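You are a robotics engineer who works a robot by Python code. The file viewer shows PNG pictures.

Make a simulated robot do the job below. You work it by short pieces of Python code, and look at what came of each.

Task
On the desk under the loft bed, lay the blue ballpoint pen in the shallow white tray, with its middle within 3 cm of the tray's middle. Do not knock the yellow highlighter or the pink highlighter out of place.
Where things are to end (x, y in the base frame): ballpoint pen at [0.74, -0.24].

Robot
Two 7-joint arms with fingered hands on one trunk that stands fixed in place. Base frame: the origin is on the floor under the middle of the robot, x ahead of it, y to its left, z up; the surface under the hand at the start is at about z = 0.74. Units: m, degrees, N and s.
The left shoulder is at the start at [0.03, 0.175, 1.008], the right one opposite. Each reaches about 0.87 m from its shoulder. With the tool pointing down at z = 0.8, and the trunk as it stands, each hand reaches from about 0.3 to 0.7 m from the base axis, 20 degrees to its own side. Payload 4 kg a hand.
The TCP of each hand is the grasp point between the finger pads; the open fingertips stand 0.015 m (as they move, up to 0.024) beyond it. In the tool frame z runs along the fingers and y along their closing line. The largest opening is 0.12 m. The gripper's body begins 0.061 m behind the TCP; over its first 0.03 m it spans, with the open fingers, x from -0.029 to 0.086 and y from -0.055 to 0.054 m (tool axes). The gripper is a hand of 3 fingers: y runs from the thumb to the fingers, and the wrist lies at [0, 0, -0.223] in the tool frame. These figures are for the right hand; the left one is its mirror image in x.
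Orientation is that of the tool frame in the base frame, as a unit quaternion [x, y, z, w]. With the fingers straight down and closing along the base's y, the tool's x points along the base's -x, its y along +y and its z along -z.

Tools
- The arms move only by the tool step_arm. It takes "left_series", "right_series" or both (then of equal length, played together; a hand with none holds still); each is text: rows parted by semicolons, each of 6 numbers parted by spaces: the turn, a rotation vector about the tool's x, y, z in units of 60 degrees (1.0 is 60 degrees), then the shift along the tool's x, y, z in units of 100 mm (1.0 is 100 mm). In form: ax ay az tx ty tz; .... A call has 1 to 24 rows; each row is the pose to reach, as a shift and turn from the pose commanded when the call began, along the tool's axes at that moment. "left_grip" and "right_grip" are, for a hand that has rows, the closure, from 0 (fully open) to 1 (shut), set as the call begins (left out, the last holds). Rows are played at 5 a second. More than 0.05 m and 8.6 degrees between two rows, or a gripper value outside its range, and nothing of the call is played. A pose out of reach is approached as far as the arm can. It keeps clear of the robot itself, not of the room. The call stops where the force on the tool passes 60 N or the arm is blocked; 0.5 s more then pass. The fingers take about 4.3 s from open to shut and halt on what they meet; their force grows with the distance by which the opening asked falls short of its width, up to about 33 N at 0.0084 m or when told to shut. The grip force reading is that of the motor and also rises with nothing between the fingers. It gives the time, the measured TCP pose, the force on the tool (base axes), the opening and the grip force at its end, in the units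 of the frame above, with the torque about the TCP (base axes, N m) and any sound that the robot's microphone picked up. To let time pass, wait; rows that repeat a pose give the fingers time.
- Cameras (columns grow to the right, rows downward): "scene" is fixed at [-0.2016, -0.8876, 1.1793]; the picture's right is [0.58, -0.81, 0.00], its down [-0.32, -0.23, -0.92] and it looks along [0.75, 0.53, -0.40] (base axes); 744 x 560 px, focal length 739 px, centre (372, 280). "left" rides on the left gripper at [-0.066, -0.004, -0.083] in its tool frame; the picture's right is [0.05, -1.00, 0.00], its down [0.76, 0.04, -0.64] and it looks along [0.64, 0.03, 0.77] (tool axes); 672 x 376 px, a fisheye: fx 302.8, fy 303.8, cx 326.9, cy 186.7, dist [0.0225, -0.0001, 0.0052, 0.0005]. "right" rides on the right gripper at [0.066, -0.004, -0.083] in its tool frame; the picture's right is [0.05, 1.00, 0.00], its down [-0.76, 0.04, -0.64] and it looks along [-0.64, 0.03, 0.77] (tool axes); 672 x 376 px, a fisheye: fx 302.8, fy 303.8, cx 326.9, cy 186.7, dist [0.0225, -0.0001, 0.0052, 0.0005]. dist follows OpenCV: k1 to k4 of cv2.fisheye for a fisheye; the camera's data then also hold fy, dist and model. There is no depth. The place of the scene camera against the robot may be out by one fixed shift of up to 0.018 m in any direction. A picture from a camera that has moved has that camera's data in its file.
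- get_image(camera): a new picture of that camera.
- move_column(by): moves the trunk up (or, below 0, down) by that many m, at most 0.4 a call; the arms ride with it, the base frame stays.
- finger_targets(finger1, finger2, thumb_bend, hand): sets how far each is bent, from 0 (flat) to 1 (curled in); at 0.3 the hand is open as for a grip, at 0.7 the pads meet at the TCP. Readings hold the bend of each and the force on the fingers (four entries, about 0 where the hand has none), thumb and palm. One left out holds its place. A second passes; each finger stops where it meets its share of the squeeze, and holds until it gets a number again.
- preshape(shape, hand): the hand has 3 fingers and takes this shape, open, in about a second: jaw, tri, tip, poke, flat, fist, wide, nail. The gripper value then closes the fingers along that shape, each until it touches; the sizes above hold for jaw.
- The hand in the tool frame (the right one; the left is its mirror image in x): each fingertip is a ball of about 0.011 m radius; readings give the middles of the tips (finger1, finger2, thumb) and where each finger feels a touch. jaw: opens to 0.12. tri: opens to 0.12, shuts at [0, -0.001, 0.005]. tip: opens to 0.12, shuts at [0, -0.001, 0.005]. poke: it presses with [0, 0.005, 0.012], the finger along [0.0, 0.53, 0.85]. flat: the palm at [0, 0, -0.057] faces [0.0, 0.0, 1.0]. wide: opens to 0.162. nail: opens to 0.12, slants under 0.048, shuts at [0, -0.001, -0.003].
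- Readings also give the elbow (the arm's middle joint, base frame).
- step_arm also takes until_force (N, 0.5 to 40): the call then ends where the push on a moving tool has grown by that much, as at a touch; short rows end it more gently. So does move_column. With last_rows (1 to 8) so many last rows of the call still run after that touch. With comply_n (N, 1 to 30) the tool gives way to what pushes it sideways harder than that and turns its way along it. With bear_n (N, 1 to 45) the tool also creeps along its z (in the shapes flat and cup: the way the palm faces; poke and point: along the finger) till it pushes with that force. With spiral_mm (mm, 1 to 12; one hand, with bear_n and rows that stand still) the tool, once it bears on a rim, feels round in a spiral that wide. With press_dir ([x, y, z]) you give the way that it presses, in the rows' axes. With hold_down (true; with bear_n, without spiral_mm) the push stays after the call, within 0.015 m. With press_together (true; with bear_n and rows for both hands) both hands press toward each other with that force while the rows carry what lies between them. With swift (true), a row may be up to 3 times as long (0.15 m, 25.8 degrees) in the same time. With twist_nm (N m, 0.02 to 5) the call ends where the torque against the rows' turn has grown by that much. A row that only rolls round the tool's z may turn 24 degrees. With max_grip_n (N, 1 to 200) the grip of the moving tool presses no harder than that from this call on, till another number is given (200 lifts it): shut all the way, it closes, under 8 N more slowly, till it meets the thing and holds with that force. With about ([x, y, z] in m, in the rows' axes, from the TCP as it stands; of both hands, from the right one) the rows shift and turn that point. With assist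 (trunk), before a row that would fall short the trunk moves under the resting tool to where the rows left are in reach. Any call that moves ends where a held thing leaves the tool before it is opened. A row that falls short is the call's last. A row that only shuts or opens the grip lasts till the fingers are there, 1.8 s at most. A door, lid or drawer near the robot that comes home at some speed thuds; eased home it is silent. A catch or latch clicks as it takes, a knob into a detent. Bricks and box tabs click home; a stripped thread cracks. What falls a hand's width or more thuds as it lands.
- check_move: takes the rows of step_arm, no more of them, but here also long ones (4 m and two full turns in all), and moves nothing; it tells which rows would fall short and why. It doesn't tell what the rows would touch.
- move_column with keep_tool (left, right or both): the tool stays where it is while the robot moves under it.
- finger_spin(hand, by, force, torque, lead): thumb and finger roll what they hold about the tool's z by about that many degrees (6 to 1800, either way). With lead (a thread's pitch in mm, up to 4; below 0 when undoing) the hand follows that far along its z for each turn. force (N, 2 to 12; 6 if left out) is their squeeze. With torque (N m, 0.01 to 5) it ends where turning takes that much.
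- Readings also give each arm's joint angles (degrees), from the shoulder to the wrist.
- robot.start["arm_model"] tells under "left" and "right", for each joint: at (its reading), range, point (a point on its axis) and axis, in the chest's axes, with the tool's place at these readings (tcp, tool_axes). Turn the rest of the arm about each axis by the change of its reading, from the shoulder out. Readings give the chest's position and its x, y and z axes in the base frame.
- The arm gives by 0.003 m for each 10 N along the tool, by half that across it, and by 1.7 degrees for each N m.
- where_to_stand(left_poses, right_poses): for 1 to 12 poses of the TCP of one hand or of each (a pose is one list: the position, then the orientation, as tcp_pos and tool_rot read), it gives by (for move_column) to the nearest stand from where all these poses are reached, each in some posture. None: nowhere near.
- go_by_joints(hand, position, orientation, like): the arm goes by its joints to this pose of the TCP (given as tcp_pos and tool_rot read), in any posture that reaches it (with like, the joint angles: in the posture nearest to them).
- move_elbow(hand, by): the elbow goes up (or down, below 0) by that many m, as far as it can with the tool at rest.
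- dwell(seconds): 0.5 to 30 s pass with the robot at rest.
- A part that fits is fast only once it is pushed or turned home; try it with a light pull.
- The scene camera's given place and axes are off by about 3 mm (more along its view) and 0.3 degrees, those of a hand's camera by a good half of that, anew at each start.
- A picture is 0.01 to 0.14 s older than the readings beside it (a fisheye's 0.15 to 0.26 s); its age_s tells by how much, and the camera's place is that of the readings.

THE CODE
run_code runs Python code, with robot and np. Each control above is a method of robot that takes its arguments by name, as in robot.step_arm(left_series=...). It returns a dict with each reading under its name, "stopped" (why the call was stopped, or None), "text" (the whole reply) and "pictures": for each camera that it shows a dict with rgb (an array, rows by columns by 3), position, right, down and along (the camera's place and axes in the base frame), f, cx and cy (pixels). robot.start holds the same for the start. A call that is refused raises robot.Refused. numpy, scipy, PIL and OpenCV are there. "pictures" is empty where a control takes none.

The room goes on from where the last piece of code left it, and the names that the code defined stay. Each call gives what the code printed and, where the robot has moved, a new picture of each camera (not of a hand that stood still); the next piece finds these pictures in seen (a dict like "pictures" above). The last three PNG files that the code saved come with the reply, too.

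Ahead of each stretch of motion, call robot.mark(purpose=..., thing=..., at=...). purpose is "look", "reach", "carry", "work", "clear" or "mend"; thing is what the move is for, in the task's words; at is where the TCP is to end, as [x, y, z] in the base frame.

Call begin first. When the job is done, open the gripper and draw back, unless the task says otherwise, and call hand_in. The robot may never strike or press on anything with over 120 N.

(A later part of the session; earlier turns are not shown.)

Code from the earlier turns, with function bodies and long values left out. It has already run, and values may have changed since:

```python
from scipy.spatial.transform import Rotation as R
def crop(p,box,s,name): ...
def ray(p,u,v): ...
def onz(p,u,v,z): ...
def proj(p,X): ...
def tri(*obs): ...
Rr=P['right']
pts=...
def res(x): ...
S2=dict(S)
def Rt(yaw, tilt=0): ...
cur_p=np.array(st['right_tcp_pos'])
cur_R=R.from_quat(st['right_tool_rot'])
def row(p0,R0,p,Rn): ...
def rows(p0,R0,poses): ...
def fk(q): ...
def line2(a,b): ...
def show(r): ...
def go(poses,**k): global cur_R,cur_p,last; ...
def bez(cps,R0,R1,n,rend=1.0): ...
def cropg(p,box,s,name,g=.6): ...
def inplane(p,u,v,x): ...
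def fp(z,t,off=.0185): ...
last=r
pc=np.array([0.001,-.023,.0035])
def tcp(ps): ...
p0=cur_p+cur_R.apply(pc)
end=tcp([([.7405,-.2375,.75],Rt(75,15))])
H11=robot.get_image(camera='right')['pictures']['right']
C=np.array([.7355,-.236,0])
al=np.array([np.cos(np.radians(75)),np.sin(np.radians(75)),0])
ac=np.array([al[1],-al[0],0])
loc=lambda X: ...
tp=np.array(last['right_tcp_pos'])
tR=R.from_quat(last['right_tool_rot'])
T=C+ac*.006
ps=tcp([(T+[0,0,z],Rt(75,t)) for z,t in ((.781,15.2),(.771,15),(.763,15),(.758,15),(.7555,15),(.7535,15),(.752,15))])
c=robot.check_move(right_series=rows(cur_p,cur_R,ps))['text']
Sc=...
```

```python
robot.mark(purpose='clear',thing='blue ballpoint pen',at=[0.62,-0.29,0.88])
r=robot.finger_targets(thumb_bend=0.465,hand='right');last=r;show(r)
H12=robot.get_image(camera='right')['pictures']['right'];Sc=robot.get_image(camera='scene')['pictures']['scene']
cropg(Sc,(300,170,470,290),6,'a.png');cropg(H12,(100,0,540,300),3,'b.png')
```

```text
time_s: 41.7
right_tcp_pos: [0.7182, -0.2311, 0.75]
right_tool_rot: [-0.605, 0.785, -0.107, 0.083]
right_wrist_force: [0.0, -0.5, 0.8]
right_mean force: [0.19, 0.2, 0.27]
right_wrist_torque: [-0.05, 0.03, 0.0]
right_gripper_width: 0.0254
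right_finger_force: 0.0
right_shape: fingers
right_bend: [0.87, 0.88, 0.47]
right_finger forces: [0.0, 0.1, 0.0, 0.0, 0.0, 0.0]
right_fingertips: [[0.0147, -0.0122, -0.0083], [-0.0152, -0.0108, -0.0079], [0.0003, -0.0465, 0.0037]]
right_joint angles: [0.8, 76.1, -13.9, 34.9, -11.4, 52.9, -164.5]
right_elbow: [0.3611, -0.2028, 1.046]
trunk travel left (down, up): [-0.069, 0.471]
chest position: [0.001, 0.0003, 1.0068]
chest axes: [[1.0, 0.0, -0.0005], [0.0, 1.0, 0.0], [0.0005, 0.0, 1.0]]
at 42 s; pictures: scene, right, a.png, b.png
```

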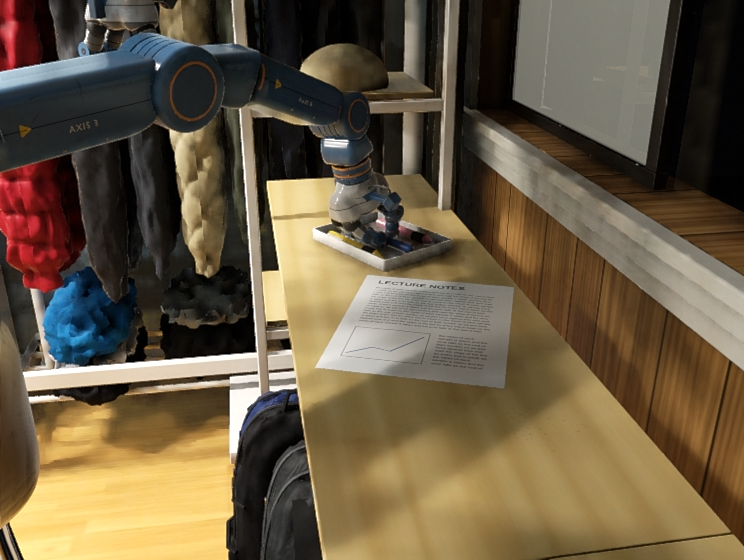

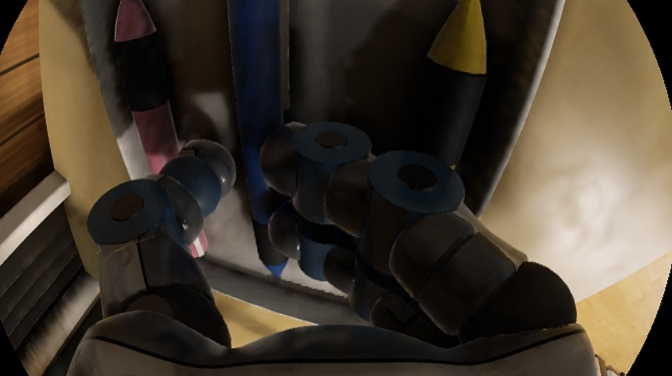

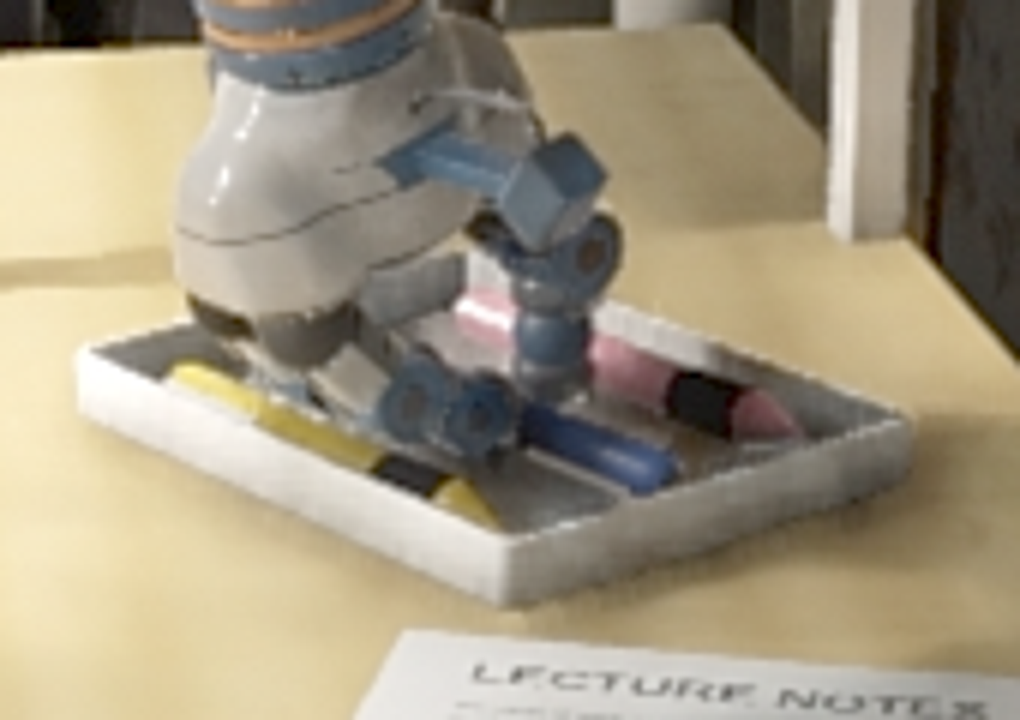

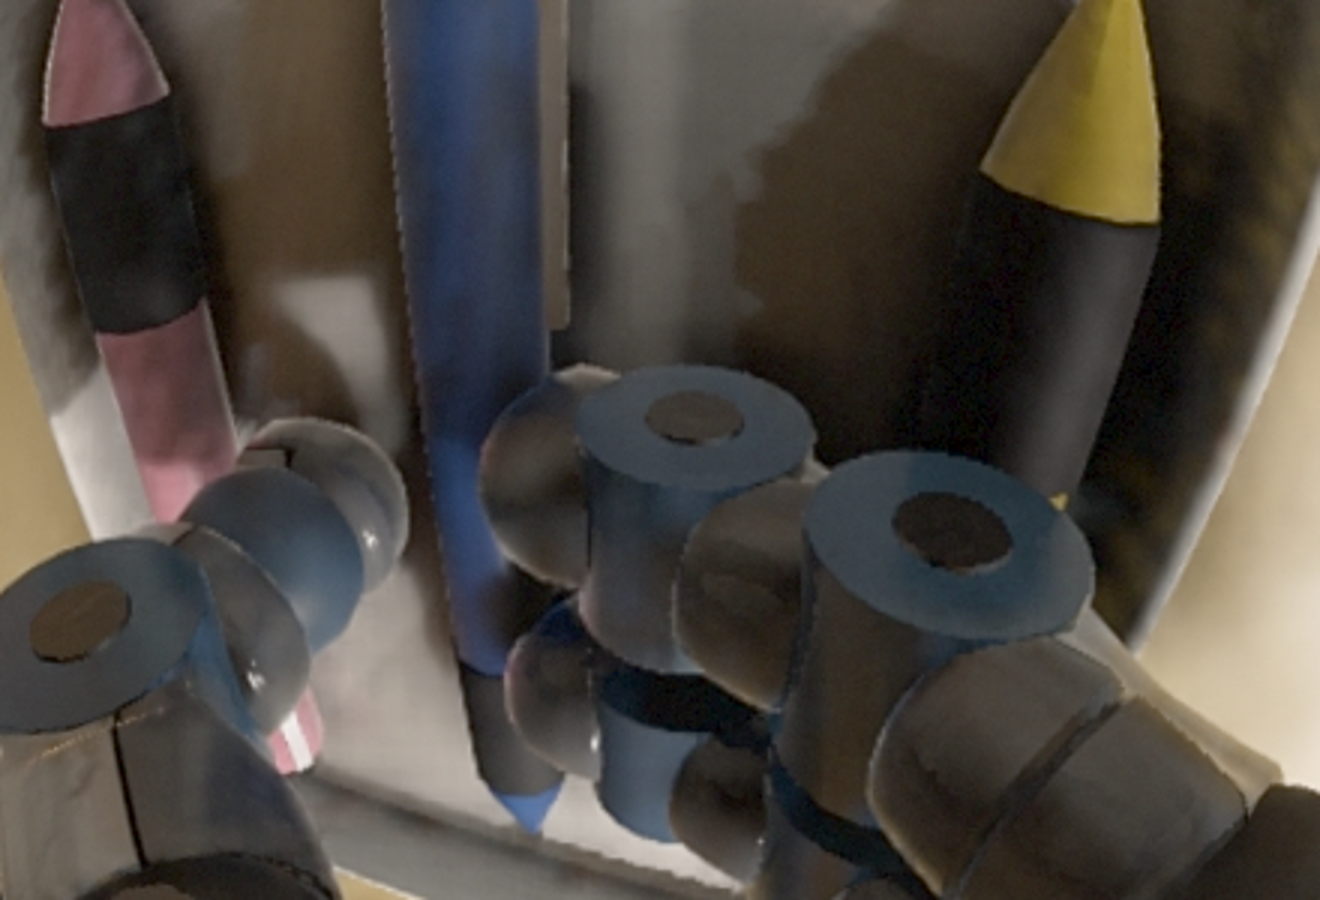

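```python
robot.mark(purpose='clear',thing='blue ballpoint pen',at=[0.66,-0.28,0.91])
b=cur_p.copy()
r=go([(b-ac*u+[0,0,h],cur_R) for u,h in ((.001,.005),(.003,.014),(.006,.028),(.010,.046))],max_grip_n=200)
if not r['stopped']:
    r=go(bez([cur_p,cur_p+[-.012,0,.06],[.66,-.28,.91]],cur_R,Rt(70,15),12),right_grip=0.0)
H13=robot.get_image(camera='right')['pictures']['right'];Sc=robot.get_image(camera='scene')['pictures']['scene']
crop(Sc,(300,190,470,290),6,'a.png');crop(H13,(180,0,480,260),4,'b.png')
```

```text
time_s: 42.9
right_tcp_pos: [0.7068, -0.2283, 0.7954]
right_tool_rot: [-0.605, 0.785, -0.106, 0.081]
right_wrist_force: [0.0, 0.1, -0.3]
right_wrist_torque: [0.02, -0.01, 0.03]
right_gripper_width: 0.0262
right_finger_force: 0.1
right_shape: fingers
right_bend: [0.88, 0.88, 0.46]
right_finger forces: [0.1, 0.1, 0.0, 0.1, 0.0, 0.1]
right_fingertips: [[0.0147, -0.0122, -0.0083], [-0.0152, -0.0108, -0.0079], [-0.0003, -0.0479, 0.004]]
right_joint angles: [-1.8, 68.3, -14.0, 43.4, -12.2, 53.2, -163.4]
right_elbow: [0.3483, -0.2056, 1.0929]
right joints allow a turn about the tool's z of: [330.0, -10.0]
trunk travel left (down, up): [-0.069, 0.471]
chest position: [0.0008, 0.0003, 1.0068]
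chest axes: [[1.0, 0.0, -0.0003], [0.0, 1.0, 0.0], [0.0003, 0.0, 1.0]]
time_s: 45.8
right_tcp_pos: [0.6591, -0.281, 0.909]
right_tool_rot: [-0.573, 0.809, -0.109, 0.075]
right_wrist_force: [0.5, 0.2, 0.4]
right_wrist_torque: [0.04, 0.04, 0.02]
right_gripper_width: 0.118
right_finger_force: 0.1
right_shape: jaw
right_bend: [0.29, 0.3, 0.31]
right_finger forces: [0.1, 0.0, 0.0, 0.0, 0.0, 0.0]
right_fingertips: [[0.0152, 0.0705, 0.0047], [-0.0148, 0.071, 0.0056], [0.0001, -0.0708, 0.0032]]
right_joint angles: [-4.8, 48.9, -17.9, 59.5, -11.7, 56.0, -163.1]
right_elbow: [0.3065, -0.2287, 1.1913]
right joints allow a turn about the tool's z of: [360.0, -20.0]
trunk travel left (down, up): [-0.069, 0.471]
chest position: [0.001, 0.0003, 1.007]
chest axes: [[1.0, 0.0, -0.0005], [0.0, 1.0, 0.0], [0.0005, 0.0, 1.0]]
at 46 s; pictures: scene, right, a.png, b.png
```

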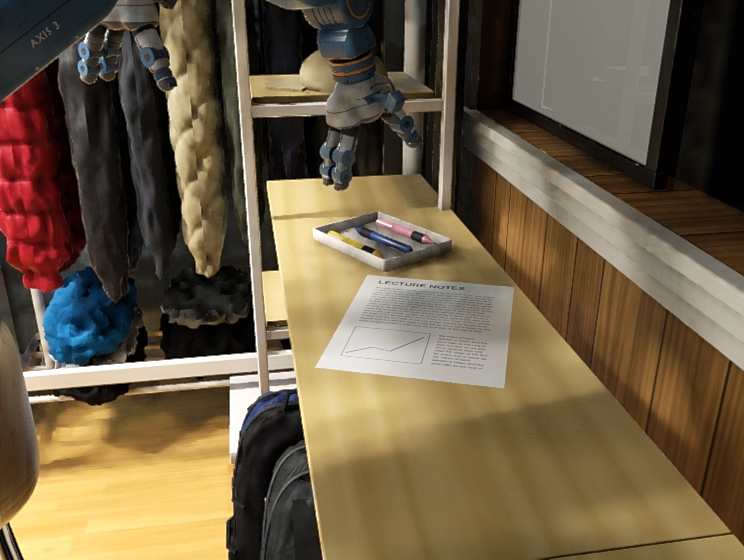

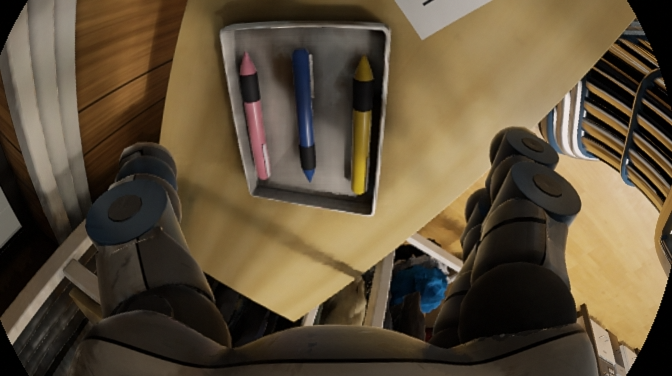

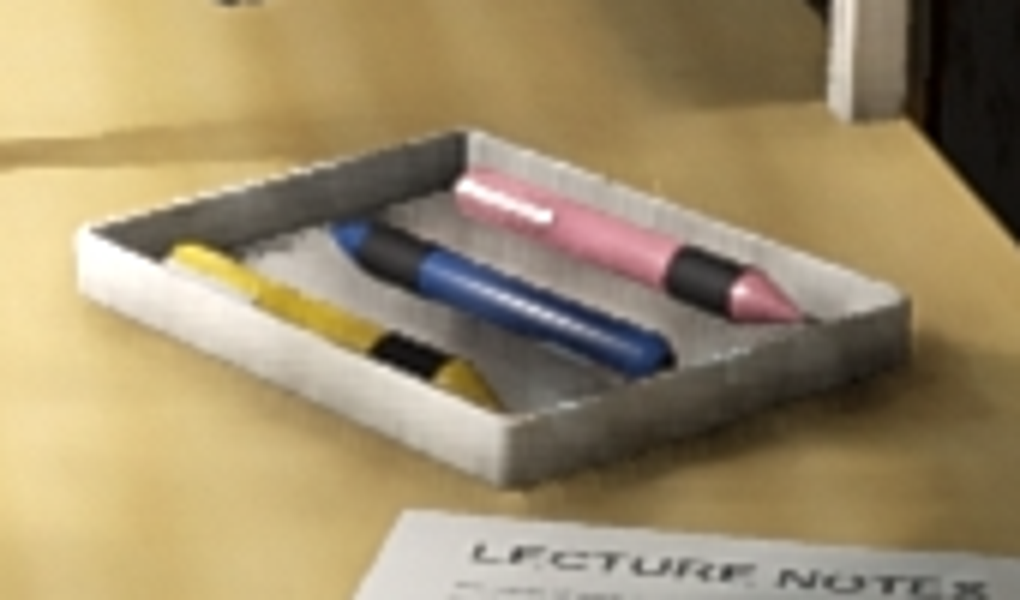

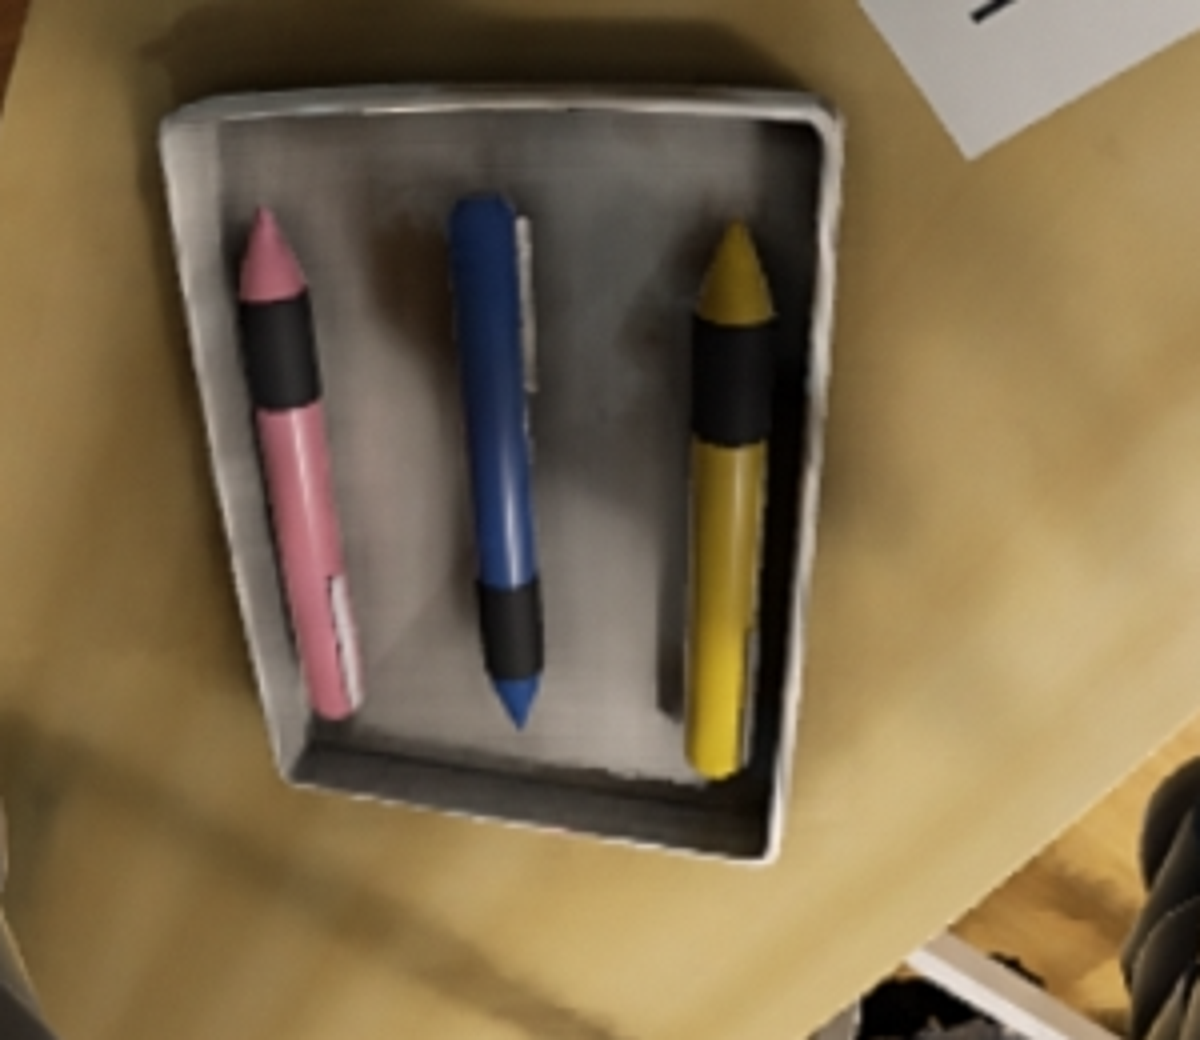

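```python
f=lambda u,v,z:onz(H13,180+u/4,v/4,z)
pm=(f(482,197,.751)+f(520,730,.751))/2
tm=np.mean([f(*a,.765) for a in ((165,110),(838,98),(775,862),(284,782))],axis=0)
print(pm,tm,np.linalg.norm((pm-tm)[:2]))
```

```text
[ 0.7374 -0.2364  0.751 ] [ 0.7339 -0.2381  0.765 ] 0.003931323991353782
at 46 s; pictures: none, as the robot has not moved
```

Request:
hand_in()

```text
Handed in.
```

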